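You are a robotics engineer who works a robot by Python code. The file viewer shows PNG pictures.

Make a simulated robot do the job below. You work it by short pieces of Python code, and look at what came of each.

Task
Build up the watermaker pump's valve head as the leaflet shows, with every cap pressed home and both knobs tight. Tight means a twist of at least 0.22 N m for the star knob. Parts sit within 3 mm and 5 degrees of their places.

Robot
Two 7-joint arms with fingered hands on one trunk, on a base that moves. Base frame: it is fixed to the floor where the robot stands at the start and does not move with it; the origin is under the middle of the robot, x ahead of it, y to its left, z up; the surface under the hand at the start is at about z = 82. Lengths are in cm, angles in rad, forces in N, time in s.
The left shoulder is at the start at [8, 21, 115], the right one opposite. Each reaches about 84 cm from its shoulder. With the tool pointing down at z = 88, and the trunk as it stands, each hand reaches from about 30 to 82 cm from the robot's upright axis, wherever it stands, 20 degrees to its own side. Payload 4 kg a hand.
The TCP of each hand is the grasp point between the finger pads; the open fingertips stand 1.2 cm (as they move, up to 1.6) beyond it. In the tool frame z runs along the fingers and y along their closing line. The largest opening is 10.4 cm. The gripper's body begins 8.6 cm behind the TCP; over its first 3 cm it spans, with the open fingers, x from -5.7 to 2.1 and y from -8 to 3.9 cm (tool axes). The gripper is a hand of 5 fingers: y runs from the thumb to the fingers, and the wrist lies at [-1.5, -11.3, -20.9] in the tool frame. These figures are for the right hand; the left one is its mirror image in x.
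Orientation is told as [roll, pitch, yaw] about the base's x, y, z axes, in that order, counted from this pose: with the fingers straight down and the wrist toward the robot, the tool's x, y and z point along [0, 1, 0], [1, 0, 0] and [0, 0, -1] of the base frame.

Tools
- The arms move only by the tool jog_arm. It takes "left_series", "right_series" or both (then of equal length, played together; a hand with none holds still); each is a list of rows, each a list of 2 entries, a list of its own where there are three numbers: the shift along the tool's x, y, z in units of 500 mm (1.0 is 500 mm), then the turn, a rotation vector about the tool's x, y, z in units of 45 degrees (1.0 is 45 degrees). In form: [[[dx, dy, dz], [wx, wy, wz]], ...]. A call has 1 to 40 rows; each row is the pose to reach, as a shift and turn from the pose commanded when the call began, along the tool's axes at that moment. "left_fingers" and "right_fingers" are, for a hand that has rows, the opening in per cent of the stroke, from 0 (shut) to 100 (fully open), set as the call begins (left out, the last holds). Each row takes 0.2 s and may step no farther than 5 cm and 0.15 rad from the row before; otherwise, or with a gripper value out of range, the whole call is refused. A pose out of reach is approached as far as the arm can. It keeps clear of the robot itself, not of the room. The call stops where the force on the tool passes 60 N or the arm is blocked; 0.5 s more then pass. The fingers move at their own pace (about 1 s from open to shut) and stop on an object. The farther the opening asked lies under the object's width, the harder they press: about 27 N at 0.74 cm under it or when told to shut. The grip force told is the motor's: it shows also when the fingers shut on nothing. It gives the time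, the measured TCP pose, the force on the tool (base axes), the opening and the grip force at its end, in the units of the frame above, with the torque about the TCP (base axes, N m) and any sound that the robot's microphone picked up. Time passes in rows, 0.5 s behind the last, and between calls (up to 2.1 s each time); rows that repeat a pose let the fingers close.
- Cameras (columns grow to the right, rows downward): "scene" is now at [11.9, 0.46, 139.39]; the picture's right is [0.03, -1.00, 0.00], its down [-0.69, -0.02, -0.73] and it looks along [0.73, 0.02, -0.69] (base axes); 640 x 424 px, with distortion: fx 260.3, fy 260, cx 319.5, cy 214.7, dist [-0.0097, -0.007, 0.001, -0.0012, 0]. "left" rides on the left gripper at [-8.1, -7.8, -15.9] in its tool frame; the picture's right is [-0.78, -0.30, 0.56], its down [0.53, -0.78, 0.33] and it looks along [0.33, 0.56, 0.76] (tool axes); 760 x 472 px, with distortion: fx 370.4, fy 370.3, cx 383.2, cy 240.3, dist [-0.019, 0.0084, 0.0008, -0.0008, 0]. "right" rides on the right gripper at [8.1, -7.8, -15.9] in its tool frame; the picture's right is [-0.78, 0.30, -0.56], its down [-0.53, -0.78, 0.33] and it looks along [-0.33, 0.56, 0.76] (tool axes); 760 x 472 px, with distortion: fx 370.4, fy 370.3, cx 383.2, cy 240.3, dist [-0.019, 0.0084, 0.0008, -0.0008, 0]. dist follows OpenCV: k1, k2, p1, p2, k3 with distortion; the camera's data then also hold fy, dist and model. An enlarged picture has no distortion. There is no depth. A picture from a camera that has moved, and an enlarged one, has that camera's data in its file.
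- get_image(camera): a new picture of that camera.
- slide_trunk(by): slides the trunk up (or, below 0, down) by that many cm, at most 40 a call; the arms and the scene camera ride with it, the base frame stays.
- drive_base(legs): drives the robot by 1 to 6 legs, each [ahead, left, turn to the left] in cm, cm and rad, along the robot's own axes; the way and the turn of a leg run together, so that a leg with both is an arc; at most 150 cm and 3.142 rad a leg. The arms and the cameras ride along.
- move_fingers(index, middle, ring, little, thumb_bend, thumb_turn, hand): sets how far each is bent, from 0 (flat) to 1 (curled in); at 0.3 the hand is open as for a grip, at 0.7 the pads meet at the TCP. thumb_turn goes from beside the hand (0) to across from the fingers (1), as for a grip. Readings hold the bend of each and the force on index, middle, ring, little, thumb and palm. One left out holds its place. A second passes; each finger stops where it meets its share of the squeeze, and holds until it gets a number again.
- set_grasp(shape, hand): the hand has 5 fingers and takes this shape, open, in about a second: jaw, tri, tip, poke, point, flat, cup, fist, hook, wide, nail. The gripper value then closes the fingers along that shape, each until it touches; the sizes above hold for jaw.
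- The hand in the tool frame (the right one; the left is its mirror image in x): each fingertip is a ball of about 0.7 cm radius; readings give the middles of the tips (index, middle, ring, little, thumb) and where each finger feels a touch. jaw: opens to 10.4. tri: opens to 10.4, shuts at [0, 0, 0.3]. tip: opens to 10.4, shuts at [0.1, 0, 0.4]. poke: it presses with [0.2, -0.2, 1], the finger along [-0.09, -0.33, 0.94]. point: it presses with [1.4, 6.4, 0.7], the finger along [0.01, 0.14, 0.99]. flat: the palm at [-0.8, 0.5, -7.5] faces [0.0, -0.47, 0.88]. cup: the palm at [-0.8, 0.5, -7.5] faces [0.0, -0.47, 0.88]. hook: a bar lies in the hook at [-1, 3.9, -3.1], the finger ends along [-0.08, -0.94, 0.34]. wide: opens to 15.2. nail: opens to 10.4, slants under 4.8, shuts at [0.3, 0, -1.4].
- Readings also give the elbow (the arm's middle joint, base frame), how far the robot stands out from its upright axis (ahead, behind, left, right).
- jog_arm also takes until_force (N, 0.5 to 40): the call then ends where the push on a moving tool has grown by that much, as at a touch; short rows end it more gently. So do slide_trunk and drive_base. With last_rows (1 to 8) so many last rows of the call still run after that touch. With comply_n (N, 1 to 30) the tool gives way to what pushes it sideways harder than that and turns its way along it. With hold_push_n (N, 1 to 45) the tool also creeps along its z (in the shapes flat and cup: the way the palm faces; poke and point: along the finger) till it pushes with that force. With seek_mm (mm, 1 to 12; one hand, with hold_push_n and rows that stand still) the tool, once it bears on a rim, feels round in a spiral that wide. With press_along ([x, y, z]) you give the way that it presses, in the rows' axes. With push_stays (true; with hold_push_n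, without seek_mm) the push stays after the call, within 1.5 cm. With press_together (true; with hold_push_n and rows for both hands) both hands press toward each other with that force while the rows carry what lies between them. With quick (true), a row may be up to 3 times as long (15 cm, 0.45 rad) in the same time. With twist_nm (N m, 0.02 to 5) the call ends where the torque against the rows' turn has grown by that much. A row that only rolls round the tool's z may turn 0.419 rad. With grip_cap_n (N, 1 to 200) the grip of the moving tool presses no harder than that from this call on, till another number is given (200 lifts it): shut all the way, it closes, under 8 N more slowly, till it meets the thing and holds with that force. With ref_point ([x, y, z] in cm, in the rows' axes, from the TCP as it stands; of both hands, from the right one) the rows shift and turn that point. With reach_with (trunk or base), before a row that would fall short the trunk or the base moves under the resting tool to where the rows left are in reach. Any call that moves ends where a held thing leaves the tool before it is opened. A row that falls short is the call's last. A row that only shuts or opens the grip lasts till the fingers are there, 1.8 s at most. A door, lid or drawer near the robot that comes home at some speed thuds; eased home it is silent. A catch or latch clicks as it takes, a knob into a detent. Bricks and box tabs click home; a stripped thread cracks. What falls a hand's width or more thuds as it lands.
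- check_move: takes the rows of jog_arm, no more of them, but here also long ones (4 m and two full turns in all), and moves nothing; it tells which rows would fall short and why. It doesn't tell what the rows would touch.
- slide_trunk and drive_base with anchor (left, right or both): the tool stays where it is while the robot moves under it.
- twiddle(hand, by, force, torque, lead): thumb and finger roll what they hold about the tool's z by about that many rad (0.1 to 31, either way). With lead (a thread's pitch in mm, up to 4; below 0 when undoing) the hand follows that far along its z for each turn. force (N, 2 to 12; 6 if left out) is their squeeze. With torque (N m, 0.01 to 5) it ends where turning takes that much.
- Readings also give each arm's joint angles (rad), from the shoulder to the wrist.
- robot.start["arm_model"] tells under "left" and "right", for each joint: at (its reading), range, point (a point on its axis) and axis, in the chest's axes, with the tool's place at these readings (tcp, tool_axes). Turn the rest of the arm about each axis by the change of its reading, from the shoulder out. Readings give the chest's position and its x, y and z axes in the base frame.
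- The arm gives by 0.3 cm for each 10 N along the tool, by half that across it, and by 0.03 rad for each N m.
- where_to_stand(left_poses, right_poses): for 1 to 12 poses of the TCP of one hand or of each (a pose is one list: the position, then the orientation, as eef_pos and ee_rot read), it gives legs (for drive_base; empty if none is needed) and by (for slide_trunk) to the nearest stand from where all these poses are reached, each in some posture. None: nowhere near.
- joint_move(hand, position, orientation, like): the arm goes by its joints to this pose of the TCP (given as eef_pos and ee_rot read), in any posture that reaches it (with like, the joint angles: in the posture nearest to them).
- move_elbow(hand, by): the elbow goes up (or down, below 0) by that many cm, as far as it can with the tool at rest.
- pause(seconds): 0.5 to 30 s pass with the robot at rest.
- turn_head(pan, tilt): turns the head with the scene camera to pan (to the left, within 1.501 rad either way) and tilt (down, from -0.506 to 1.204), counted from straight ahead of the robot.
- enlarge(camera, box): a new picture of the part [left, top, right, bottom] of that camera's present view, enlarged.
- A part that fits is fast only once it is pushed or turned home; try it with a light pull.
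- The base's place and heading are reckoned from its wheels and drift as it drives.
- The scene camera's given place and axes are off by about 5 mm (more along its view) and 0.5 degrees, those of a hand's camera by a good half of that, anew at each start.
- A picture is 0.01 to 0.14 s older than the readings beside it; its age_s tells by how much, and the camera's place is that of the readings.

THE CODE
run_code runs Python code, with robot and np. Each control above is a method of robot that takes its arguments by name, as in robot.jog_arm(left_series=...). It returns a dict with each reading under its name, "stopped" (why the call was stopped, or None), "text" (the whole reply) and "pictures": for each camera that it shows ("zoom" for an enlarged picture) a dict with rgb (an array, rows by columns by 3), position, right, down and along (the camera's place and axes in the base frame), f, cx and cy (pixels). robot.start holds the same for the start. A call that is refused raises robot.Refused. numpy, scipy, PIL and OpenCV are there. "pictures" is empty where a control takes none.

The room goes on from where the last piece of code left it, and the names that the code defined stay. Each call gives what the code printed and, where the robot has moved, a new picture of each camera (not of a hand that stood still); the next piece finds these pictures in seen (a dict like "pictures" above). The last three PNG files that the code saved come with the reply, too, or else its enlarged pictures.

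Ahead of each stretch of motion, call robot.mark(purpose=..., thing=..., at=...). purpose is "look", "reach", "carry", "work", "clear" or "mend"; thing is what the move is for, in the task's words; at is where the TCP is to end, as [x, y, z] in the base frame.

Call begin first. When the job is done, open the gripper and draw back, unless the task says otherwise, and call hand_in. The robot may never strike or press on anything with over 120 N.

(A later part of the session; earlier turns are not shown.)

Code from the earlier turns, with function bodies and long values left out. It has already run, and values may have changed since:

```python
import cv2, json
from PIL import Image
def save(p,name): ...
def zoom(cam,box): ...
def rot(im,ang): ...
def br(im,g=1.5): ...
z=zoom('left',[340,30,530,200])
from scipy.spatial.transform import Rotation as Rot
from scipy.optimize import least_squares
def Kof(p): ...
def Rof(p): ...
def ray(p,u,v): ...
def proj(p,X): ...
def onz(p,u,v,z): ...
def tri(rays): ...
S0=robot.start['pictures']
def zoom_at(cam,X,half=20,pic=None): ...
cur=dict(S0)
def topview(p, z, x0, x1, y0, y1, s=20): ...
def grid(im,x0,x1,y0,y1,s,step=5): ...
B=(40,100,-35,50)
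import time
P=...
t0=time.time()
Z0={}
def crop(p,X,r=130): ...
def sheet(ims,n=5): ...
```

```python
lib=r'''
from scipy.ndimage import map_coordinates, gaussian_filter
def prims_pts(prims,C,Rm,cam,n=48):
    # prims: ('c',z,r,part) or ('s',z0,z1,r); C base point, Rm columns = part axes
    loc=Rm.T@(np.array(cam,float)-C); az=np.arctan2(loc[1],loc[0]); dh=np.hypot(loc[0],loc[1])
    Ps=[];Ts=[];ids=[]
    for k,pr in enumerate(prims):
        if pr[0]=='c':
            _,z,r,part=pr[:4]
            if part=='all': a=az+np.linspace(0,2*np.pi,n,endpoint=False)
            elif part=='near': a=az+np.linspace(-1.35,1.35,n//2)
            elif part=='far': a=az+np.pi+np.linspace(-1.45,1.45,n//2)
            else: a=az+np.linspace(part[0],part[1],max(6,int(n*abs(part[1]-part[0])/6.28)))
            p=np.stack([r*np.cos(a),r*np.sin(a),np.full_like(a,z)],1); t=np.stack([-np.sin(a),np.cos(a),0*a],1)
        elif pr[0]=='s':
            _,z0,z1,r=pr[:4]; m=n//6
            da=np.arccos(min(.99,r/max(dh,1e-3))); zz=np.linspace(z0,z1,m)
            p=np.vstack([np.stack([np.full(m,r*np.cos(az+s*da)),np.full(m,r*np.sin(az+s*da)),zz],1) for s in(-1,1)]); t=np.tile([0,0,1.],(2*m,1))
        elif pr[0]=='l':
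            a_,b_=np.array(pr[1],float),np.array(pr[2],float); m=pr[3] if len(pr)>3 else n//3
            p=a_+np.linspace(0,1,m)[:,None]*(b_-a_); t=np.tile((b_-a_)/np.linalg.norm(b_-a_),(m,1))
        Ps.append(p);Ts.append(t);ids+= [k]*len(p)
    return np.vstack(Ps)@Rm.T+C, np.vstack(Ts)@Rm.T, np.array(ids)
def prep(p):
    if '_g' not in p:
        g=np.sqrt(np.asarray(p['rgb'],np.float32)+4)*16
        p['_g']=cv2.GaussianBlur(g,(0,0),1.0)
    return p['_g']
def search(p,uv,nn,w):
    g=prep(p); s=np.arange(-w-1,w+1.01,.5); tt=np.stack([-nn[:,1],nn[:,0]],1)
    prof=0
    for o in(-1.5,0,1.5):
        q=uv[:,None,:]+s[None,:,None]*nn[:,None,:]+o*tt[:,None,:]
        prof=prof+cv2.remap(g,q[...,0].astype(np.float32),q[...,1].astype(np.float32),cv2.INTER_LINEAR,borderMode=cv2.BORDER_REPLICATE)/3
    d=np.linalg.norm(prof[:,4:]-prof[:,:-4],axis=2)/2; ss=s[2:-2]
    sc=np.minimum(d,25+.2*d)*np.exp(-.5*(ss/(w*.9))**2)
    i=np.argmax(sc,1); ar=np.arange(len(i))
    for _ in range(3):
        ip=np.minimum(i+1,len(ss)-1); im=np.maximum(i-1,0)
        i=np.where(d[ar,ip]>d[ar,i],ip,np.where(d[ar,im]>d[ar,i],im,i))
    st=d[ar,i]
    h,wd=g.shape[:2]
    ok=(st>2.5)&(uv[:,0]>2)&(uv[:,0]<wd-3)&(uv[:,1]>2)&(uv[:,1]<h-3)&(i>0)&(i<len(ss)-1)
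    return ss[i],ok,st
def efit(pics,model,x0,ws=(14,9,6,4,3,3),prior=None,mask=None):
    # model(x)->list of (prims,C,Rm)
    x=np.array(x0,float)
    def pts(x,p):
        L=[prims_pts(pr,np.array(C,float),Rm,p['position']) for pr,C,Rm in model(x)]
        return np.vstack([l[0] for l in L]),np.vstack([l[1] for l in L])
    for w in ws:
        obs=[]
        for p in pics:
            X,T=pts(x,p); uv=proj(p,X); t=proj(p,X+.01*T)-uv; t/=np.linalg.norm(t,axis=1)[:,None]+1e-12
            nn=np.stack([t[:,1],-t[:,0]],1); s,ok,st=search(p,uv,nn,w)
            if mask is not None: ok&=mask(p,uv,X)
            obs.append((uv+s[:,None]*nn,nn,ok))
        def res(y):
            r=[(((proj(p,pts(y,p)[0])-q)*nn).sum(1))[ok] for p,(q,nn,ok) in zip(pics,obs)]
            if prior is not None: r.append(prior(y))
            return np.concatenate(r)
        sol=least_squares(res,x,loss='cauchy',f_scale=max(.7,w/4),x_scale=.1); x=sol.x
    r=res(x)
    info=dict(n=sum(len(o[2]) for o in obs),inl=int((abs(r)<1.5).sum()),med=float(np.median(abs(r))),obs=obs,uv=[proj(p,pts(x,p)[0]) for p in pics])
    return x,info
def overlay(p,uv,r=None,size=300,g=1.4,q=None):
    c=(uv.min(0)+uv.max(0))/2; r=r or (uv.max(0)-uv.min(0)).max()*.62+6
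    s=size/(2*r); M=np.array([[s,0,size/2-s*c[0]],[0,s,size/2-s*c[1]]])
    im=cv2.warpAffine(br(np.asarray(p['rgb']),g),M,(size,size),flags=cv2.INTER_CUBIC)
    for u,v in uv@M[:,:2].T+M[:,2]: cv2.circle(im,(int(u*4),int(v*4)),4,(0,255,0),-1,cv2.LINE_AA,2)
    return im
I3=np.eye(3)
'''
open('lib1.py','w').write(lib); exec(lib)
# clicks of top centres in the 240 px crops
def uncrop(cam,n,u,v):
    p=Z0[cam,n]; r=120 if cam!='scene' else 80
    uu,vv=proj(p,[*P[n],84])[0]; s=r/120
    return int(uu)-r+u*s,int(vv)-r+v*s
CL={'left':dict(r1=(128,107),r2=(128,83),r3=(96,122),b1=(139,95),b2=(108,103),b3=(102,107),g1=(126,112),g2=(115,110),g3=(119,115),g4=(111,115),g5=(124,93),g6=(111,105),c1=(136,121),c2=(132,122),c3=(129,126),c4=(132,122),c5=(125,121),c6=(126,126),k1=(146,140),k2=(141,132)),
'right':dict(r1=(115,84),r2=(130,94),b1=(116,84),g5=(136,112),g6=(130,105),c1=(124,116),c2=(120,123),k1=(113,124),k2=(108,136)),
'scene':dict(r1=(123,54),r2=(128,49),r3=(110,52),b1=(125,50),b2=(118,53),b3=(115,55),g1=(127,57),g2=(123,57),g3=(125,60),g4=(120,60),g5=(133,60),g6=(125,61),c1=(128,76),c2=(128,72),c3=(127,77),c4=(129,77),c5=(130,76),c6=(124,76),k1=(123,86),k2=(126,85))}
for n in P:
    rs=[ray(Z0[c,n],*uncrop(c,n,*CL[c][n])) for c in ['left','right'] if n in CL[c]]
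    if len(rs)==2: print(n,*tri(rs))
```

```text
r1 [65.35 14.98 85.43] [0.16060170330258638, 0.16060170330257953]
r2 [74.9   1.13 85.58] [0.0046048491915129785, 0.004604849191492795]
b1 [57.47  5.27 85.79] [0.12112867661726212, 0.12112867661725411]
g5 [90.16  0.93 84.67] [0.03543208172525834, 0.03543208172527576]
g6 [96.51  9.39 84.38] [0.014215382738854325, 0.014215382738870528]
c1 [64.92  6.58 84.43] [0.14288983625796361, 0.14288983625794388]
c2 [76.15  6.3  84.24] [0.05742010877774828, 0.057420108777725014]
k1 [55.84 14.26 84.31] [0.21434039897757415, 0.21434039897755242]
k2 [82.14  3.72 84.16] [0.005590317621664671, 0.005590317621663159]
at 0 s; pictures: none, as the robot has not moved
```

```python
ZT={'r':85.5,'b':85.5,'g':84.8,'c':84.25,'k':84.2}
def m_cage(C,ro,ri,h): return [([('c',0,ro,'all'),('c',0,ri,'all'),('s',-h+.2,-.2,ro),('c',-h,ro,'near')],C,I3)]
def m_cap(C,ro,h): return [([('c',-.06,ro-.04,'far'),('s',-h+.2,-.3,ro),('c',-h,ro,'near')],C,I3)]
def m_valve(C,rs,rd,hd): return [([('c',-.06,rs-.04,'far'),('s',-1.2,-.25,rs),('c',-hd,rd,(-2.2,2.2))],C,I3)]
ims=[];F0={}
for (cam,n),p in Z0.items():
    if n[0]=='k' or cam=='scene': continue
    C0=onz(p,*uncrop(cam,n,*CL[cam][n]),ZT[n[0]]); z=C0[2]
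    if n[0]=='g': mod=lambda x:m_cage([x[0],x[1],z],*x[2:]); x0=[*C0[:2],1.25,.78,2.6]
    elif n[0]=='c': mod=lambda x:m_cap([x[0],x[1],z],*x[2:]); x0=[*C0[:2],1.65,1.9]
    else: mod=lambda x:m_valve([x[0],x[1],z],*x[2:]); x0=[*C0[:2],.65,1.25,2.7]
    x,inf=efit([p],mod,x0); F0[cam,n]=x
    print(cam,n,x,inf['inl'],inf['n'])
    im=overlay(p,inf['uv'][0],size=200); cv2.putText(im,cam[0]+n,(3,15),0,.6,(0,255,255),1); ims.append(im)
Image.fromarray(sheet(ims,6)).save('a.png')
Z0['right','pumpL']=zoom('right',[235,190,362,269]);Z0['right','pumpR']=zoom('right',[300,218,427,297])
Image.fromarray(br(Z0['right','pumpL']['rgb'])).save('b.png');Image.fromarray(br(Z0['right','pumpR']['rgb'])).save('c.png')
```

```text
left r1 [65.22 15.01  0.7   1.28  2.42] 71 73
left r2 [74.99  1.15  0.7   1.28  2.42] 73 73
left r3 [66.2  42.33  0.69  1.29  2.44] 68 73
left b1 [57.42  5.24  0.71  1.28  2.44] 72 73
left b2 [85.61 22.45  0.69  1.23  2.4 ] 66 73
left b3 [89.05 32.26  0.69  1.22  2.55] 65 73
left g1 [59.09 20.48  1.28  0.75  2.27] 134 136
left g2 [62.8  30.61  1.28  0.75  2.27] 135 136
left g3 [61.01 39.62  1.28  0.75  2.27] 133 136
left g4 [71.   41.61  1.29  0.75  2.26] 134 136
left g5 [90.08  1.05  1.28  0.75  2.28] 136 136
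left g6 [96.04  9.48  1.29  0.75  2.28] 135 136
left c1 [64.94  6.61  1.68  1.85] 54 64
left c2 [76.19  6.36  1.68  1.86] 60 64
left c3 [68.26 26.26  1.64  1.98] 55 64
left c4 [68.99 31.79  1.68  1.87] 54 64
left c5 [80.67 35.55  1.67  1.88] 59 64
left c6 [94.37 23.16  1.68  1.85] 62 64
right r1 [65.52 14.94  0.69  1.25  2.66] 62 73
right r2 [75.07  1.19  0.69  1.23  2.45] 66 73
right b1 [57.74  5.35  0.69  1.26  2.4 ] 66 73
right g5 [89.96  0.9   1.26  0.74  2.26] 132 136
right g6 [95.93  9.19  1.27  0.74  2.25] 128 136
right c1 [65.19  6.62  1.66  1.8 ] 56 64
right c2 [76.26  6.3   1.65  1.77] 52 64
at 0 s; pictures: a.png, b.png, c.png
```

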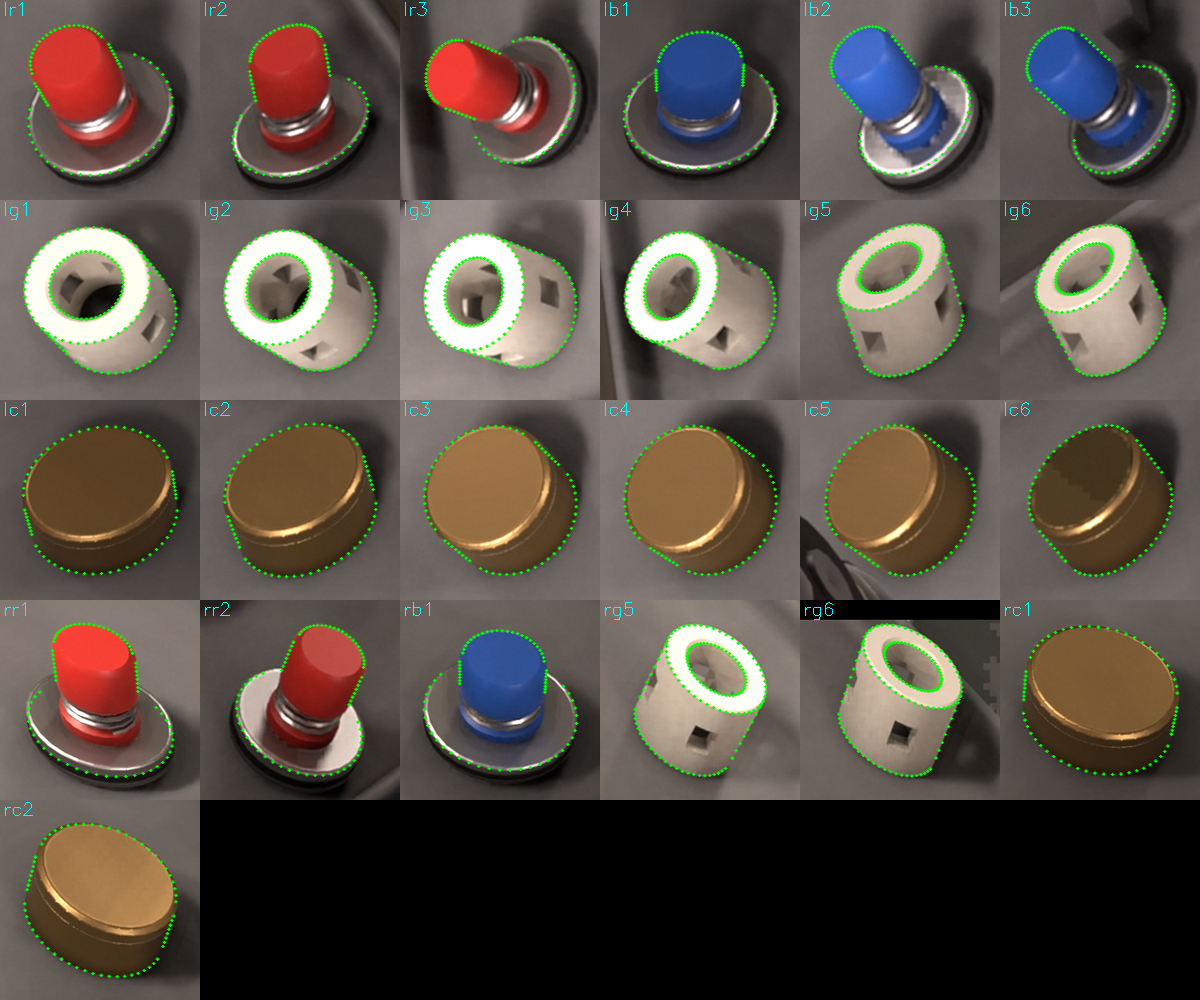

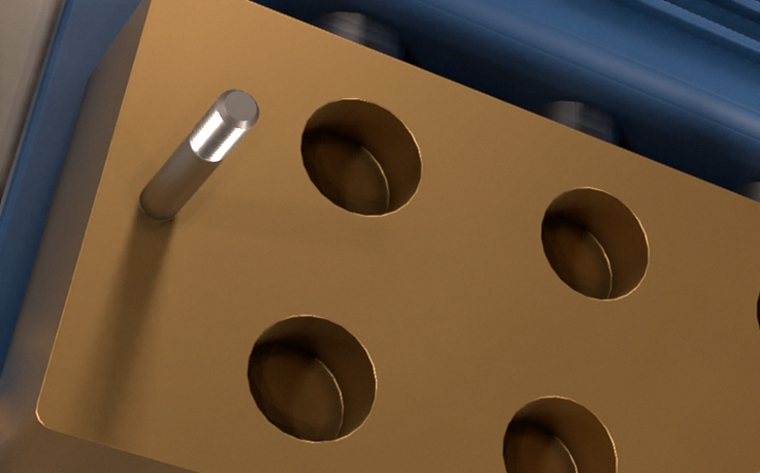

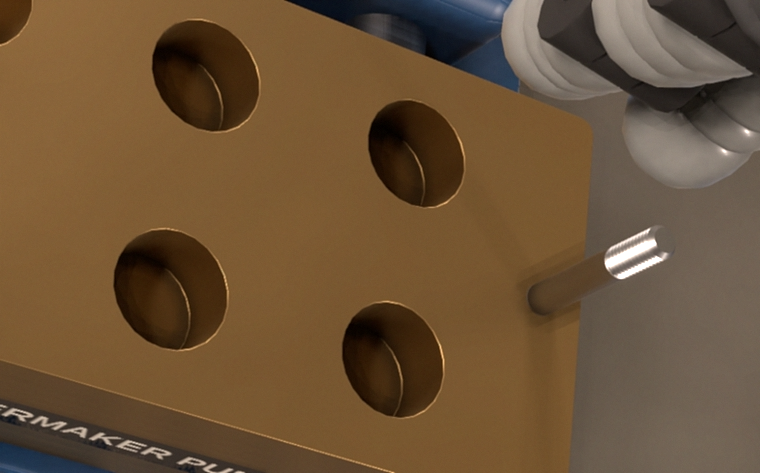

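```python
Z0['left','pump']=zoom('left',[630,30,757,109]); Z0['right','pumpC']=zoom('right',[215,135,342,214])
Image.fromarray(br(Z0['left','pump']['rgb'],2)).save('a.png');Image.fromarray(br(Z0['right','pumpC']['rgb'],2)).save('b.png')
Z0['scene','base']=zoom('scene',[0,200,420,424]); Image.fromarray(br(Z0['scene','base']['rgb'],1.6)).save('c.png')
```

```text
at 0 s; pictures: a.png, b.png, c.png
```

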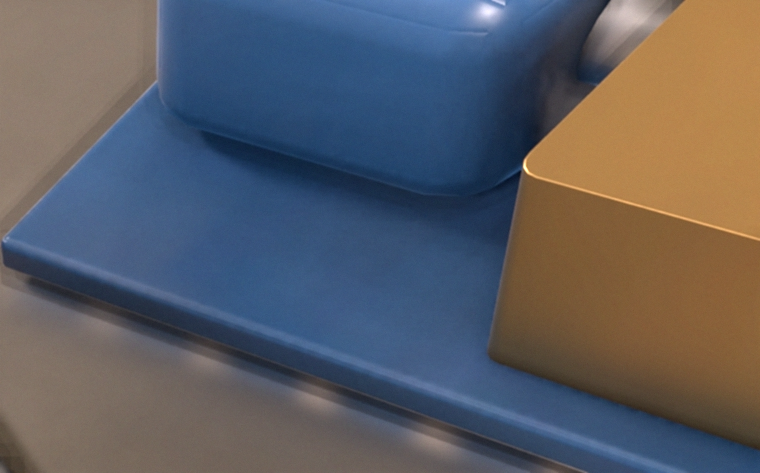

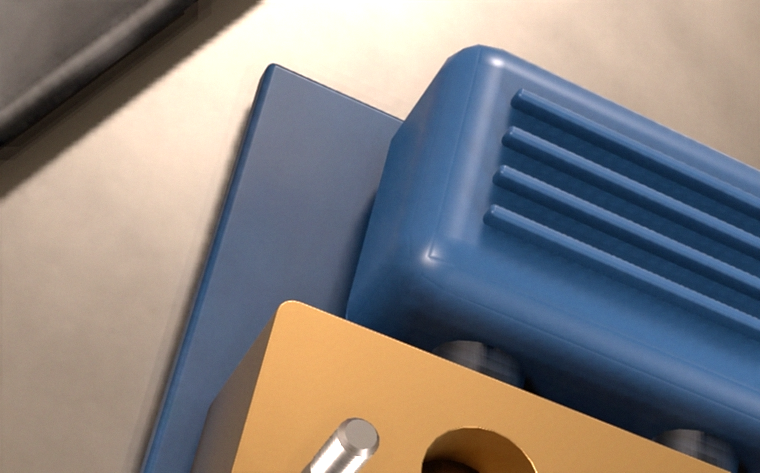

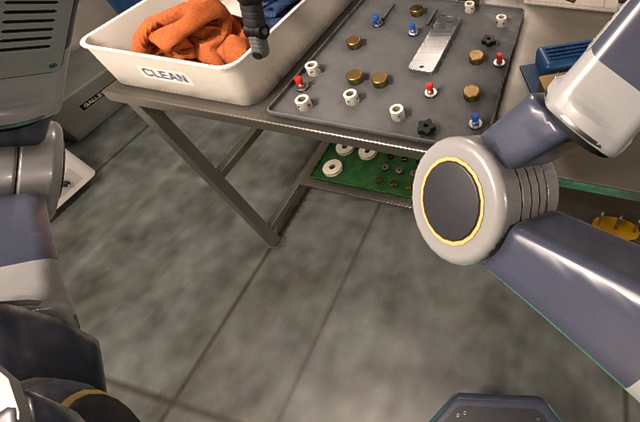

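```python
L=Z0['left','pump'];R_=Z0['right','pumpC']
print('block corner',tri([ray(L,526,163),ray(R_,282,303)]))
print('base corner',tri([ray(L,5,238),ray(R_,272,66)]))
print('block bottom',tri([ray(L,490,355),ray(R_,212,405)]))
zt=88.1
pl,pr=Z0['right','pumpL'],Z0['right','pumpR']
ims=[];BO={}
for n,p,uv in [('R1',pl,(362,157)),('R2',pl,(595,243)),('R3',pr,(417,153)),('B1',pl,(312,378)),('B2',pr,(171,289)),('B3',pr,(393,360))]:
    C0=onz(p,*uv,zt)
    x,inf=efit([p],lambda x:[([('c',0,x[2],'all'),('c',-x[3],x[2],(np.pi-.8,np.pi+.8))],[x[0],x[1],zt],I3)],[*C0[:2],1.33,1.7])
    print(n,x,inf['inl'],inf['n']); BO[n]=x; ims.append(overlay(p,inf['uv'][0],size=250,g=2))
for n,p,b,t in [('S1',pl,(158,203),(238,106)),('S2',pr,(545,298),(660,242))]:
    Cb=onz(p,*b,zt); o,d=ray(p,*t); s=np.dot(Cb[:2]-o[:2],d[:2])/np.dot(d[:2],d[:2]); print(n,Cb,o+s*d)
    BO[n]=Cb
print(np.linalg.norm(BO['S1']-BO['S2']),np.linalg.norm(BO['R1'][:2]-BO['R3'][:2])/2,np.linalg.norm(BO['R1'][:2]-BO['B1'][:2]),np.degrees(np.arctan2(*(BO['S1']-BO['S2'])[[0,1]])))
Image.fromarray(sheet(ims,3)).save('a.png')
pb=Z0['scene','base']
print('leg foot',onz(pb,274,245,0),'leg top',onz(pb,140,112,79),'shelf',[onz(pb,305,186,z) for z in (10,15,20,25)], 'robot base front',[onz(pb,500,395,z) for z in (20,30,40)])
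print('right leg',onz(S0['scene'],560,360,45))
# motor top, bin rim
print('bin', tri([ray(S0['scene'],241,113),ray(S0['left'],291,61)]))
print('motor rib end',[onz(R_,522,95,z) for z in (88,89,90,91)],[onz(R_,492,210,z) for z in (88,89,90,91)])
Z0['left','motor']=zoom('left',[630,0,757,79]);Image.fromarray(br(Z0['left','motor']['rgb'],2)).save('b.png')
Z0['left','plate']=zoom('left',[380,65,590,195]);Image.fromarray(br(Z0['left','plate']['rgb'],1.5)).save('c.png')
```

```text
block corner (array([64.94, -6.57, 88.63]), [0.012080391655446816, 0.012080391655450185])
base corner (array([73.81, -3.36, 83.3 ]), [0.008672337740769726, 0.008672337740752281])
block bottom (array([64.92, -6.58, 83.56]), [0.01055212949169646, 0.010552129491695235])
R1 [ 64.22 -11.9    1.32   1.71] 59 60
R2 [ 65.66 -17.26   1.31   1.7 ] 58 60
R3 [ 67.09 -22.6    1.31   1.69] 57 60
B1 [ 59.24 -13.25   1.32   1.71] 56 60
B2 [ 60.68 -18.59   1.31   1.7 ] 58 60
B3 [ 62.12 -23.94   1.31   1.69] 58 60
S1 [60.75 -8.95 88.1 ] [60.76 -8.93 92.87]
S2 [ 65.71 -27.03  88.1 ] [ 65.72 -27.02  92.55]
18.754430699802427 5.537694302342191 5.15817241424659 -15.325134209863554
leg foot [68.52 82.33  0.  ] leg top [63.29 77.34 79.  ] shelf [array([87.12, 74.81, 10.  ]), array([84.22, 71.93, 15.  ]), array([81.31, 69.06, 20.  ]), array([78.4 , 66.19, 25.  ])] robot base front [array([26.36, -1.15, 20.  ]), array([25.15, -1.02, 30.  ]), array([23.94, -0.88, 40.  ])]
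right leg [ 43.54 -79.9   45.  ]
bin (array([118.82,  37.71,  94.84]), [1.25363646235596, 1.2536364623559162])
motor rib end [array([73.68, -8.3 , 88.  ]), array([72.84, -8.26, 89.  ]), array([71.99, -8.21, 90.  ]), array([71.14, -8.17, 91.  ])] [array([70.45, -9.1 , 88.  ]), array([69.69, -9.04, 89.  ]), array([68.92, -8.98, 90.  ]), array([68.15, -8.91, 91.  ])]
at 0 s; pictures: a.png, b.png, c.png
```

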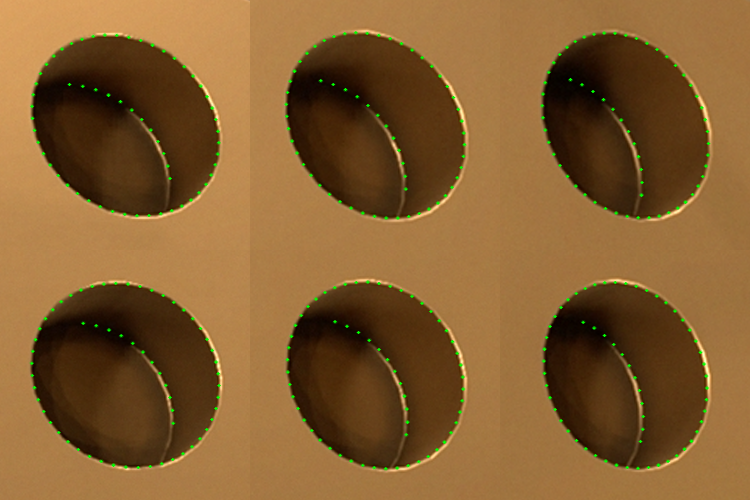

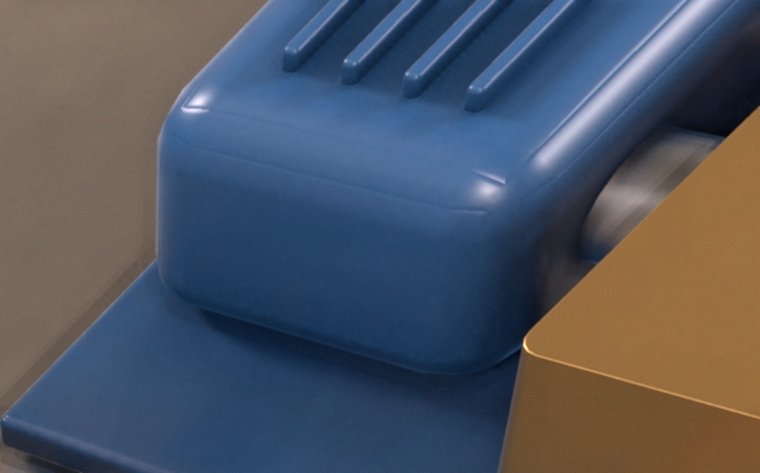

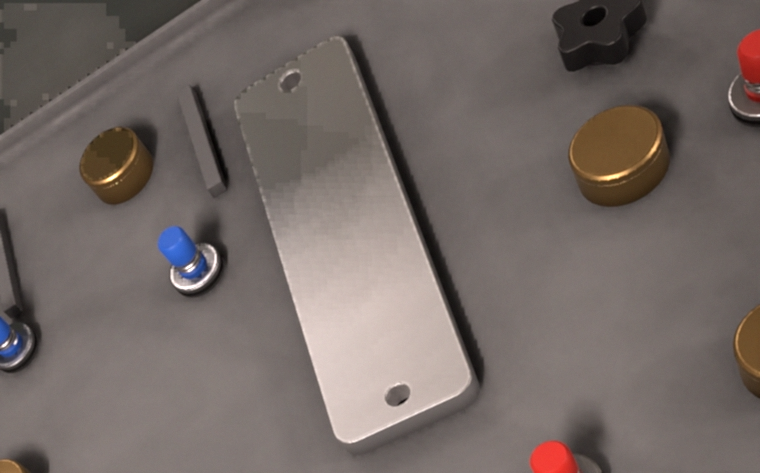

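```python
lib=r'''
R0=np.array([[0,1,0],[1,0,0],[0,0,-1.]]).T
def Rtool(rpy): return Rot.from_euler('xyz',rpy).as_matrix()@R0
def rpy_of(R): return Rot.from_matrix(R@R0.T).as_euler('xyz')
AM=robot.start['arm_model']
def fk(side,q,full=False):
    m=AM[side]; R=np.eye(3); t=np.zeros(3); pts=[];axs=[]
    for i in range(7):
        a=np.array(m['axis'][i]);a/=np.linalg.norm(a); p=np.array(m['point'][i])
        pts.append(R@p+t);axs.append(R@a)
        Ri=cv2.Rodrigues(a*(q[i]-m['at'][i]))[0]
        t=R@(p-Ri@p)+t; R=R@Ri
    T=R@np.array(m['tcp'])+t; A=R@np.array(m['tool_axes']).T
    return (T,A,np.array(pts),np.array(axs)) if full else (T,A)
def ik(side,p,R,q0,it=60):
    q=np.array(q0,float); rg=np.array(AM[side]['range']); mid=rg.mean(1); hw=(rg[:,1]-rg[:,0])/2
    for k in range(it):
        T,A,pts,axs=fk(side,q,True)
        e=np.concatenate([(p-T)/30,Rot.from_matrix(R@A.T).as_rotvec()])
        J=np.vstack([np.cross(axs,T-pts).T/30,axs.T])
        Ji=J.T@np.linalg.inv(J@J.T+1e-3*np.eye(6))
        g=-((q-mid)/hw)**5*.3*(k<it-10)
        dq=Ji@e+(np.eye(7)-Ji@J)@g
        dq*=min(1,.3/(abs(dq).max()+1e-9)); q=np.clip(q+dq,rg[:,0],rg[:,1])
    T,A=fk(side,q)
    return q,np.linalg.norm(p-T),np.minimum(q-rg[:,0],rg[:,1]-q).min()
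'''
open('lib2.py','w').write(lib); exec(lib)
PT={n:np.array([*F0['left',n][:2],ZT[n[0]]]) for n in P if n[0]!='k'}
PT['k1']=np.array([55.84,14.26,84.2]);PT['k2']=np.array([82.14,3.72,84.2]);PT['pl']=np.array([81.5,16.2,83.5])
for n in ['R1','R3','B1','B3']: PT[n]=np.array([*BO[n][:2],90])
PT['S1']=np.array([60.6,-8.9,96]);PT['S2']=np.array([65.6,-27,96])
def test(side,bx,by,bh,dz,names,yaws):
    Rb=Rot.from_euler('z',bh).as_matrix(); out={}
    for n in names:
        s=''
        for yw in yaws:
            p=Rb.T@(PT[n]-np.array([bx,by,114.92+dz])); R=Rb.T@Rtool([0,0,np.radians(yw)])
            q,e,m=ik(side,p,R,AM[side]['at'],40); s+=' %4.2f'%m if e<.1 else '   - '
        print(n,s)
print('yaws -45..75'); test('right',22,15,0,0,['r1','r3','b1','b3','g3','g5','g6','c6','c5','R1','B1','R3','B3','S2'],[-45,-30,-15,0,15,30,45,60,75,90])
```

```text
yaws -45..75
r1  0.35 0.40 0.42 0.45 0.47 0.46 0.40 0.31 0.24 0.20
r3    -  0.13 0.52 0.56 0.57 0.60 0.62 0.65 0.70 0.62
b1  0.07 0.08 0.18 0.13 0.25 0.27 0.33 0.25 0.23 0.21
b3    -    -    -    -    -  0.01   -    -    -    - 
g3  0.31 0.41 0.43 0.47 0.52 0.56 0.58 0.59 0.58 0.49
g5  0.74 0.89 0.95 0.92 0.85 0.76 0.66 0.49 0.06   - 
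g6    -    -  0.32 0.42 0.41 0.28   -    -    -    - 
c6    -    -    -    -    -    -    -    -    -    - 
c5    -    -  0.14 0.45 0.59 0.64 0.61 0.49 0.25   - 
R1  0.44 0.39 0.37 0.40 0.41 0.33 0.27 0.24 0.21 0.20
B1  0.27 0.22 0.22 0.25 0.33 0.28 0.24 0.22 0.19 0.05
R3  0.61 0.59 0.57 0.46 0.37 0.30 0.25 0.21 0.17 0.13
B3  0.45 0.45 0.49 0.41 0.33 0.27 0.23 0.20 0.18 0.09
S2  0.61 0.61 0.51 0.41 0.32 0.25 0.19 0.14 0.10 0.05
at 0 s; pictures: none, as the robot has not moved
```

```python
Y=[-45,-30,-15,0,15,30,45,60,75]
print('right 25,22, dz-4'); test('right',25,22,0,-4,['r3','b1','k1','b3','g1','g3','g5','g6','c6','pl','R1','B1','R3','B3','S1','S2'],Y)
Y=[-75,-60,-45,-30,-15,0,15,30]
print('left 20,2'); test('left',20,2,0,0,['r3','b2','b3','g1','g3','g5','g6','c6','pl','R1','B1','R3','B3','S1','S2'],Y)
poses=[[*PT[n][:2],86,0,0,0.25] for n in ['r3','b1','k1','b3','g3','g6','c6']]+[[*PT[n],0,0,0.25] for n in ['B1','R3','S1','S2']]
print(robot.where_to_stand(right_poses=poses)['text'])
```

```text
right 25,22, dz-4
r3  0.31 0.39 0.41 0.45 0.50 0.53 0.53 0.50 0.42
b1  0.02   -  0.07 0.04 0.06 0.11 0.20 0.22 0.21
k1    -    -    -    -  0.07 0.11 0.16 0.23 0.25
b3    -  0.33 0.59 0.73 0.79 0.79 0.71 0.56 0.29
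g1  0.11 0.08 0.08 0.13 0.19 0.22 0.20 0.38 0.33
g3  0.25 0.26 0.29 0.32 0.36 0.40 0.42 0.39 0.32
g5  0.79 0.84 0.84 0.78 0.68 0.57 0.47 0.39 0.33
g6  0.51 0.70 0.80 0.83 0.80 0.70 0.52 0.18   - 
c6    -  0.38 0.58 0.68 0.71 0.66 0.52 0.26   - 
pl  0.65 0.72 0.75 0.74 0.68 0.59 0.48 0.38 0.28
R1  0.35 0.33 0.35 0.40 0.33 0.26 0.22 0.19 0.17
B1  0.20 0.19 0.23 0.30 0.27 0.22 0.20 0.19 0.09
R3  0.61 0.60 0.49 0.40 0.31 0.25 0.20 0.15 0.11
B3  0.49 0.52 0.44 0.34 0.27 0.22 0.18 0.15 0.12
S1  0.23 0.20 0.22 0.27 0.26 0.19 0.14 0.11 0.09
S2  0.61 0.52 0.41 0.32 0.24 0.17 0.11 0.06 0.00
left 20,2
r3  0.41 0.49 0.51 0.50 0.52 0.54 0.53 0.49
b2  0.35 0.65 0.84 0.90 0.91 0.85 0.74 0.61
b3    -    -  0.35 0.63 0.79 0.89 0.88 0.78
g1  0.59 0.51 0.44 0.40 0.34 0.31 0.32 0.24
g3  0.44 0.38 0.36 0.38 0.36 0.39 0.42 0.41
g5    -  0.03 0.41 0.57 0.63 0.60 0.49 0.25
g6    -    -    -    -  0.18 0.23 0.09   - 
c6    -    -    -  0.24 0.46 0.56 0.56 0.47
pl  0.68 0.80 0.89 0.91 0.88 0.78 0.65 0.52
R1  0.83 0.82 0.75 0.64 0.52 0.41 0.32 0.24
B1  0.83 0.79 0.70 0.58 0.46 0.36 0.29 0.22
R3  0.91 0.90 0.83 0.73 0.60 0.49 0.39 0.33
B3  0.90 0.87 0.78 0.66 0.53 0.42 0.33 0.25
S1  0.75 0.74 0.67 0.57 0.46 0.35 0.27 0.20
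S2  0.77 0.76 0.74 0.66 0.55 0.45 0.38   - 
legs: [[30.0, 22.5, 0.0], [0.0, 0.0, 0.262]]
by: 10.0
at 0 s; pictures: scene
```

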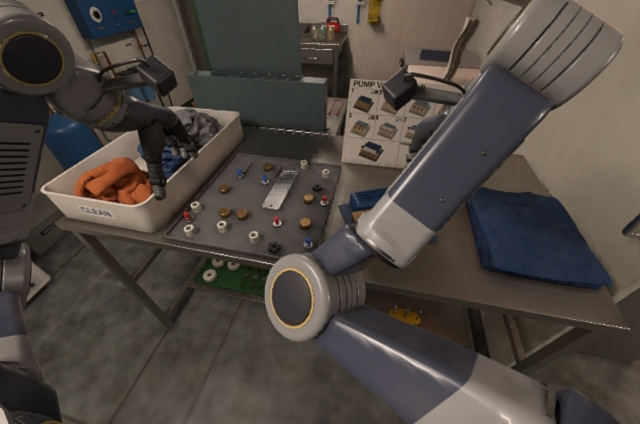

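```python
Y=[-105,-75,-60,-45,-30,-15,0,15,30]
print(Y); test('left',22,0,0,0,['r1','r3','b1','k1','b3','g1','g3','g5','g6','c6','pl','R1','B1','R3','B3','S1','S2'],Y)
def pz(n,z,yw): return [*PT[n][:2],z,0,0,np.radians(yw)]
poses=[pz('r3',85,0),pz('b1',85,-30),pz('k1',84,-30),pz('g1',84,-15),pz('g6',84,-5),pz('g6',95,-5),pz('c6',84,0),pz('B1',90,0),pz('B1',97,0),pz('R3',90,0),pz('S1',97,-15),pz('S2',97,-15)]
print(robot.where_to_stand(left_poses=poses)['text'])
s=S0['scene'];l=S0['left']
for z in (93,95,97):
    print(z,'scene rim',onz(s,241,113,z),onz(s,163,203,z),'left rim',onz(l,292,62,z),onz(l,303,180,z),onz(l,312,280,z))
print('bin foot',onz(l,335,160,82),onz(l,350,335,82))
z=zoom('left',[240,200,440,380]);Image.fromarray(br(z['rgb'])).save('a.png')
z=zoom('scene',[100,90,280,250]);Image.fromarray(br(z['rgb'])).save('b.png')
```

```text
[-105, -75, -60, -45, -30, -15, 0, 15, 30]
r1  0.53 0.67 0.70 0.60 0.52 0.47 0.45 0.38 0.29
r3  0.20 0.39 0.46 0.45 0.45 0.48 0.48 0.49 0.47
b1  0.66 0.52 0.43 0.36 0.32 0.31 0.31 0.24 0.21
k1  0.60 0.49 0.39 0.30 0.22 0.18 0.18 0.21 0.12
b3    -    -  0.03 0.49 0.73 0.89 0.92 0.86 0.75
g1  0.52 0.47 0.38 0.29 0.26 0.28 0.25 0.25 0.24
g3  0.29 0.38 0.31 0.30 0.30 0.30 0.34 0.39 0.40
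g5    -    -  0.42 0.64 0.76 0.82 0.80 0.72 0.56
g6    -    -    -    -  0.34 0.48 0.52 0.45 0.27
c6    -    -    -  0.09 0.46 0.63 0.72 0.73 0.66
pl  0.38 0.66 0.78 0.86 0.89 0.85 0.76 0.63 0.49
R1  0.69 0.82 0.80 0.73 0.62 0.50 0.39 0.31 0.24
B1  0.73 0.81 0.77 0.67 0.56 0.44 0.35 0.28 0.22
R3  0.72 0.89 0.87 0.79 0.68 0.56 0.44 0.34 0.25
B3  0.76 0.88 0.83 0.74 0.62 0.49 0.38 0.29 0.21
S1  0.65 0.75 0.71 0.66 0.55 0.44 0.34 0.26 0.20
S2  0.67 0.79 0.78 0.72 0.61 0.50 0.39 0.30 0.23
legs: [[37.5, -7.5, 0.0]]
by: 20.0
93 scene rim [126.19  39.38  93.  ] [64.31 45.04 93.  ] left rim [119.63  38.72  93.  ] [86.61 43.53 93.  ] [68.02 46.33 93.  ]
95 scene rim [121.26  37.71  95.  ] [62.05 43.12 95.  ] left rim [115.3   37.57  95.  ] [84.08 42.12 95.  ] [66.49 44.76 95.  ]
97 scene rim [116.34  36.03  97.  ] [59.79 41.2  97.  ] left rim [110.97  36.42  97.  ] [81.54 40.71 97.  ] [64.96 43.2  97.  ]
bin foot [98.88 42.21 82.  ] [62.78 49.92 82.  ]
at 0 s; pictures: scene, a.png, b.png
```

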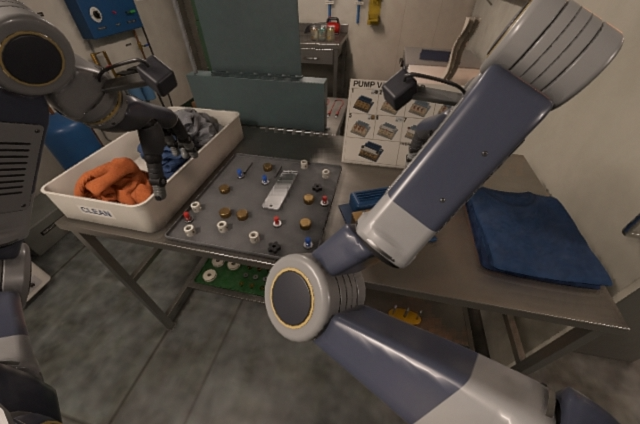

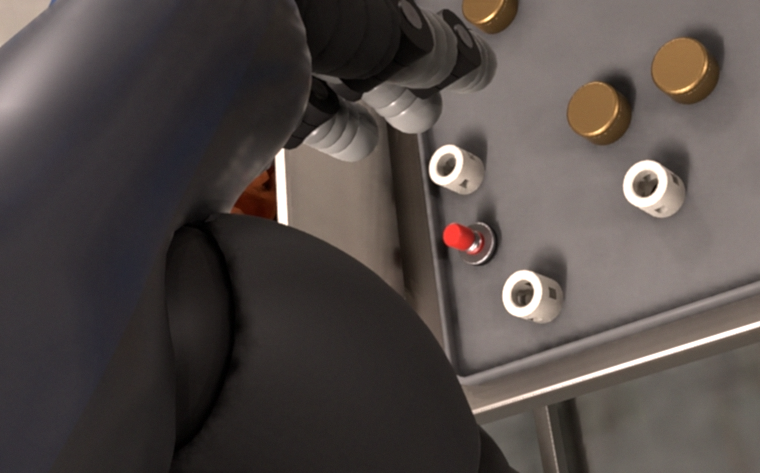

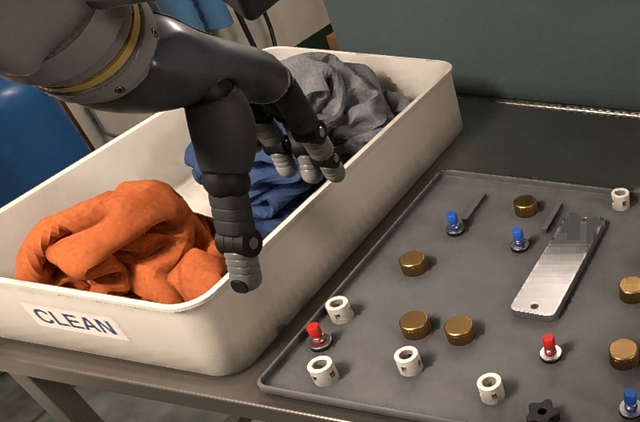

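```python
names=[n for n in P]
Xs=np.array([PT[n] for n in names]); 
def adj(p,x):
    q=dict(p); R=Rof(p)@Rot.from_rotvec(x[3:6]).as_matrix().T
    q['position']=np.array(p['position'])+x[:3]; q['right'],q['down'],q['along']=R; return q
def res(x): return np.concatenate([(proj(adj(Z0['scene',n],x),PT[n])[0]-uncrop('scene',n,*CL['scene'][n]))/2 for n in names]+[x[:3]/1.0,x[3:]/.02])
xs=least_squares(res,np.zeros(6)).x; print(xs[:3],np.degrees(xs[3:]),np.abs(res(xs)).mean())
zs=zoom('scene',[100,90,280,250]); zl=zoom('left',[240,200,440,380]); zl2=zoom('left',[220,40,400,200])
Image.fromarray(br(zl2['rgb'])).save('a.png')
zsa=adj(zs,xs)
for z in (91,92,93,94,95):
    print(z,'scene',onz(zsa,450,72,z),onz(zsa,300,215,z),onz(zsa,215,295,z),'left',onz(zl,286,150,z),onz(zl,289,222,z))
for nm,ps in {'far':[pz('g6',84,-5),pz('c6',84,0),pz('b3',85,0)],'near':[pz('b1',85,-30),pz('k1',84,-30),pz('g1',84,-15)],'pump':[pz('B1',90,0),pz('R3',90,0),pz('S1',97,-15),pz('S2',97,-15)],'far+pump':[pz('g6',84,-5),pz('c6',84,0),pz('B1',90,-15),pz('R3',90,-15)],'far+near':[pz('g6',84,-5),pz('c6',84,0),pz('b1',85,-30),pz('k1',84,-30)]}.items():
    print(nm,robot.where_to_stand(left_poses=ps)['text'].replace('\n',' '))
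```

```text
[-0.16 -0.37 -0.54] [0.27 0.77 0.28] 0.47694899024623383
91 scene [122.4   40.09  91.  ] [80.09 47.64 91.  ] [64.92 50.47 91.  ] left [74.21 48.43 91.  ] [69.56 49.35 91.  ]
92 scene [120.08  39.25  92.  ] [78.66 46.65 92.  ] [63.81 49.42 92.  ] left [73.33 47.63 92.  ] [68.8  48.53 92.  ]
93 scene [117.77  38.42  93.  ] [77.23 45.66 93.  ] [62.7  48.36 93.  ] left [72.44 46.84 93.  ] [68.03 47.71 93.  ]
94 scene [115.46  37.58  94.  ] [75.8  44.66 94.  ] [61.58 47.31 94.  ] left [71.56 46.04 94.  ] [67.27 46.89 94.  ]
95 scene [113.15  36.74  95.  ] [74.37 43.67 95.  ] [60.47 46.26 95.  ] left [70.67 45.25 95.  ] [66.5  46.08 95.  ]
far legs: [[30.0, -7.5, 0.0]] by: 0.0
near legs: [] by: 0.0
pump legs: [[7.5, -7.5, 0.0], [0.0, 0.0, -0.262]] by: 0.0
far+pump legs: [[37.5, 0.0, 0.0]] by: 10.0
far+near legs: [[37.5, 0.0, 0.0]] by: 10.0
at 0 s; pictures: scene, a.png
```

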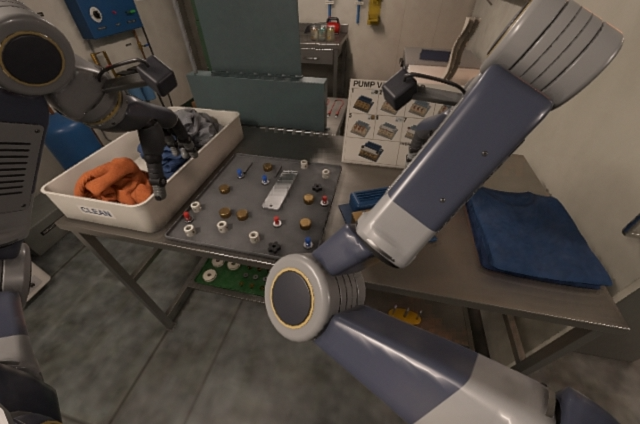

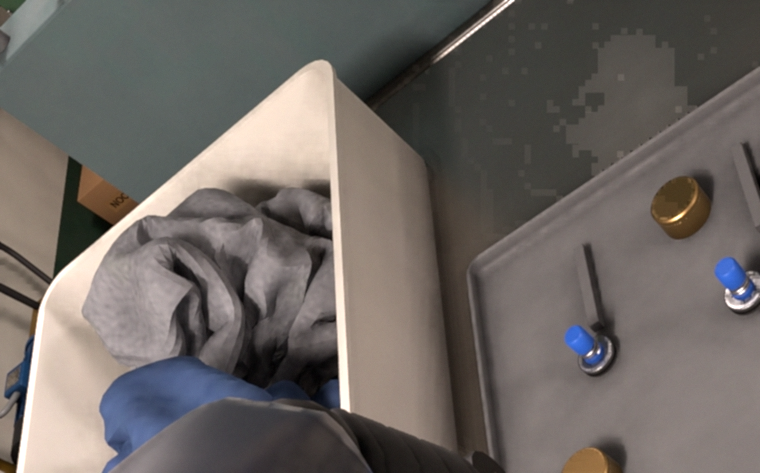

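```python
lib=r'''
from scipy.spatial.transform import Slerp
ST={k:v for k,v in robot.start.items() if k!='pictures'}
LOG=[]
def upd(r):
    for k,v in r.items():
        if k not in('pictures',): ST[k]=v
    LOG.append({k:v for k,v in r.items() if k!='pictures'})
    for k,v in (r.get('pictures') or {}).items():
        if k!='zoom': cur[k]=v
    return r
def pose(side):
    return np.array(ST[side+'_eef_pos'],float),Rtool(ST[side+'_ee_rot'])
def row(p0,R0_,p,R):
    return [list(map(float,R0_.T@(np.array(p)-p0)/50)),list(map(float,Rot.from_matrix(R0_.T@R).as_rotvec()/(np.pi/4)))]
def Ry(yaw,lean=0):
    # yaw in degrees; lean: about the closing line (deg)
    return Rtool([0,0,np.radians(yaw)])@Rot.from_euler('y',lean,degrees=True).as_matrix()
def brief(r,side='left'):
    print('t',r.get('t'),'stopped',r.get('stopped'),'|',*[f"{k} {r.get(side+'_'+k)}" for k in('eef_pos','ee_rot','wrist_force','wrist_torque','width','grasp_force','finger forces')])
    extra=[l for l in r['text'].split('\n') if not l.startswith(('left_','right_','t:','trunk travel','robot x','stands out','chest','head pan'))]
    if extra: print('   ',' / '.join(extra))
'''
open('lib3.py','w').write(lib); exec(lib)
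p0,Ra=pose('left')
print('lean test',Ry(0,15)[:,2])
def chk(side,seq,off):
    p0,Ra=pose(side)
    rows=[row(p0,Ra,np.array(p)-off,R) for p,R in seq]
    r=robot.check_move(**{side+'_series':rows}); print(r['text'])
for off in ([23,0,0],):
    off=np.array(off)
    chk('left',[([*PT['g6'][:2],95],Ry(-5)),([*PT['g6'][:2],84],Ry(-5)),([*PT['c6'][:2],84],Ry(0)),([*PT['r3'][:2],85],Ry(0)),([*PT['g3'][:2],84],Ry(0)),([*PT['g1'][:2],84],Ry(-15)),([*PT['k1'][:2],84],Ry(-30)),([*PT['b1'][:2],85],Ry(-15)),([*PT['B1'][:2],97],Ry(0)),([*PT['B1'][:2],89],Ry(15)),([*PT['R3'][:2],89],Ry(15)),([*PT['B3'][:2],97],Ry(15)),([*PT['S1'][:2],99],Ry(0))],off)
```

```text
lean test [ 0.    0.26 -0.97]
left hand would fall short: row 9, 10, 11, 12, 13 (row 9: the arm would meet the other arm; short by 21.2 cm and 0.244 rad; the last pose is in reach with the trunk moved by 15.0 cm; with reach_with the robot looks for a place from which the rows are in reach)
left fingertips at the last pose, as now bent (base frame): [[43.2, -9.6, 98.7], [43.3, -7.9, 98.6], [43.4, -6.2, 99.0], [43.1, -4.7, 100.9], [31.5, -9.0, 98.8]]
at 0 s; pictures: scene
```

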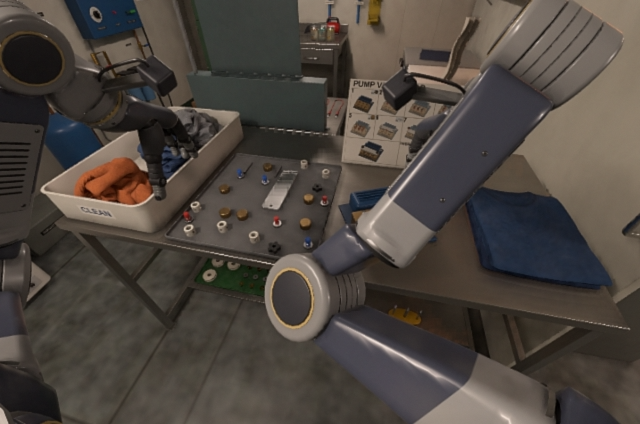

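```python
sa=adj(S0['scene'],xs)
print('table corner',onz(sa,628,328,82),onz(sa,520,153,82),'front edge',onz(sa,60,225,82),onz(sa,500,308,82))
def cam_at(side,p,R):
    s0=S0[side]; p0=np.array(robot.start[side+'_eef_pos']); Ra=Rtool(robot.start[side+'_ee_rot'])
    c=Ra.T@(s0['position']-p0); M=Rof(s0)@Ra
    q={k:v for k,v in s0.items() if k not in('rgb','_g')}; q['position']=np.array(p)+R@c; q['right'],q['down'],q['along']=M@R.T; return q
off=np.array([23,0,0])
for p,yw in [((64,-56,100),70),((64,-56,100),80),((66,-56,100),70),((68,-56,102),75)]:
    c=cam_at('right',p,Ry(yw)); print(p,yw,c['position'],proj(c,[PT['B1'],PT['R1'],PT['R3'],PT['B3']]).round(0).tolist())
park=(np.array([66,-56,101.]),Ry(75))
pl_,Rl=pose('left');pr_,Rr=pose('right')
seq=[([*PT['r1'][:2],95],Ry(-15)),([*PT['r1'][:2],95],Ry(-15)),([*PT['b1'][:2],85],Ry(-15)),([*PT['B1'][:2],97],Ry(0)),([*PT['B1'][:2],89],Ry(15)),([*PT['R3'][:2],89],Ry(15)),([*PT['B3'][:2],97],Ry(15)),([*PT['S2'][:2],99],Ry(0,15)),([*PT['S1'][:2],99],Ry(0,15))]
r=robot.check_move(left_series=[row(pl_,Rl,np.array(p)-off,R) for p,R in seq],right_series=[row(pr_,Rr,park[0]-off,park[1])]*len(seq));print(r['text'])
ch=np.array(ST['chest position'])
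q,e,m=ik('right',park[0]-off-ch,park[1],AM['right']['at']);print(q,e,m,fk('right',q,True)[2][3]+ch+off)
```

```text
table corner [ 36.83 -67.33  82.  ] [110.87 -80.31  82.  ] front edge [63.21 82.26 82.  ] [ 41.06 -40.16  82.  ]
(64, -56, 100) 70 [ 53.62 -60.58 115.73] [[303.0, -51.0], [343.0, -31.0], [359.0, 40.0], [318.0, 25.0]]
(64, -56, 100) 80 [ 54.57 -62.32 115.73] [[360.0, -14.0], [394.0, 7.0], [400.0, 70.0], [364.0, 52.0]]
(66, -56, 100) 70 [ 55.62 -60.58 115.73] [[286.0, -62.0], [328.0, -41.0], [344.0, 31.0], [301.0, 15.0]]
(68, -56, 102) 75 [ 58.06 -61.47 117.73] [[295.0, -39.0], [334.0, -19.0], [343.0, 48.0], [301.0, 31.0]]
left hand would fall short: row 7, 8 (row 7: the arm would meet the other arm; short by 3.3 cm and 0.0 rad; the last pose is in reach with the trunk moved by 15.0 cm; with reach_with the robot looks for a place from which the rows are in reach)
right hand would fall short: row 1, 2, 3, 4, 5, 6, 7 (row 1: the arm would meet the robot's body; short by 6.2 cm and 0.192 rad; another posture of the arm reaches the last pose; with reach_with the robot looks for a place from which the rows are in reach)
left fingertips at the last pose, as now bent (base frame): [[43.2, -9.5, 98.6], [43.3, -7.8, 98.9], [43.4, -6.3, 99.8], [43.1, -5.4, 102.0], [31.5, -9.0, 98.8]]
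right fingertips at the last pose, as now bent (base frame): [[43.8, -50.4, 100.6], [45.5, -50.7, 100.5], [47.1, -51.1, 100.9], [48.5, -51.7, 102.8], [41.4, -61.8, 100.7]]
[ 0.74  1.78  1.94  0.44 -1.54 -2.01 -2.33] 1.8900456864333217 0.0 [ 53.85 -39.28 121.76]
at 0 s; pictures: scene
```

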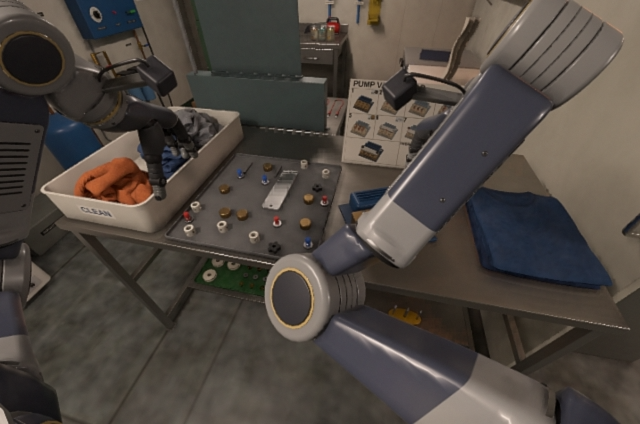

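```python
z=zoom('scene',[400,100,640,424]);Image.fromarray(br(z['rgb'],1.8)).save('a.png'); ZR=z
z=zoom('right',[480,0,760,330]);Image.fromarray(br(z['rgb'],1.5)).save('b.png')
z=zoom('scene',[360,0,640,185]);Image.fromarray(br(z['rgb'],1.5)).save('c.png')
```

```text
at 0 s; pictures: a.png, b.png, c.png
```

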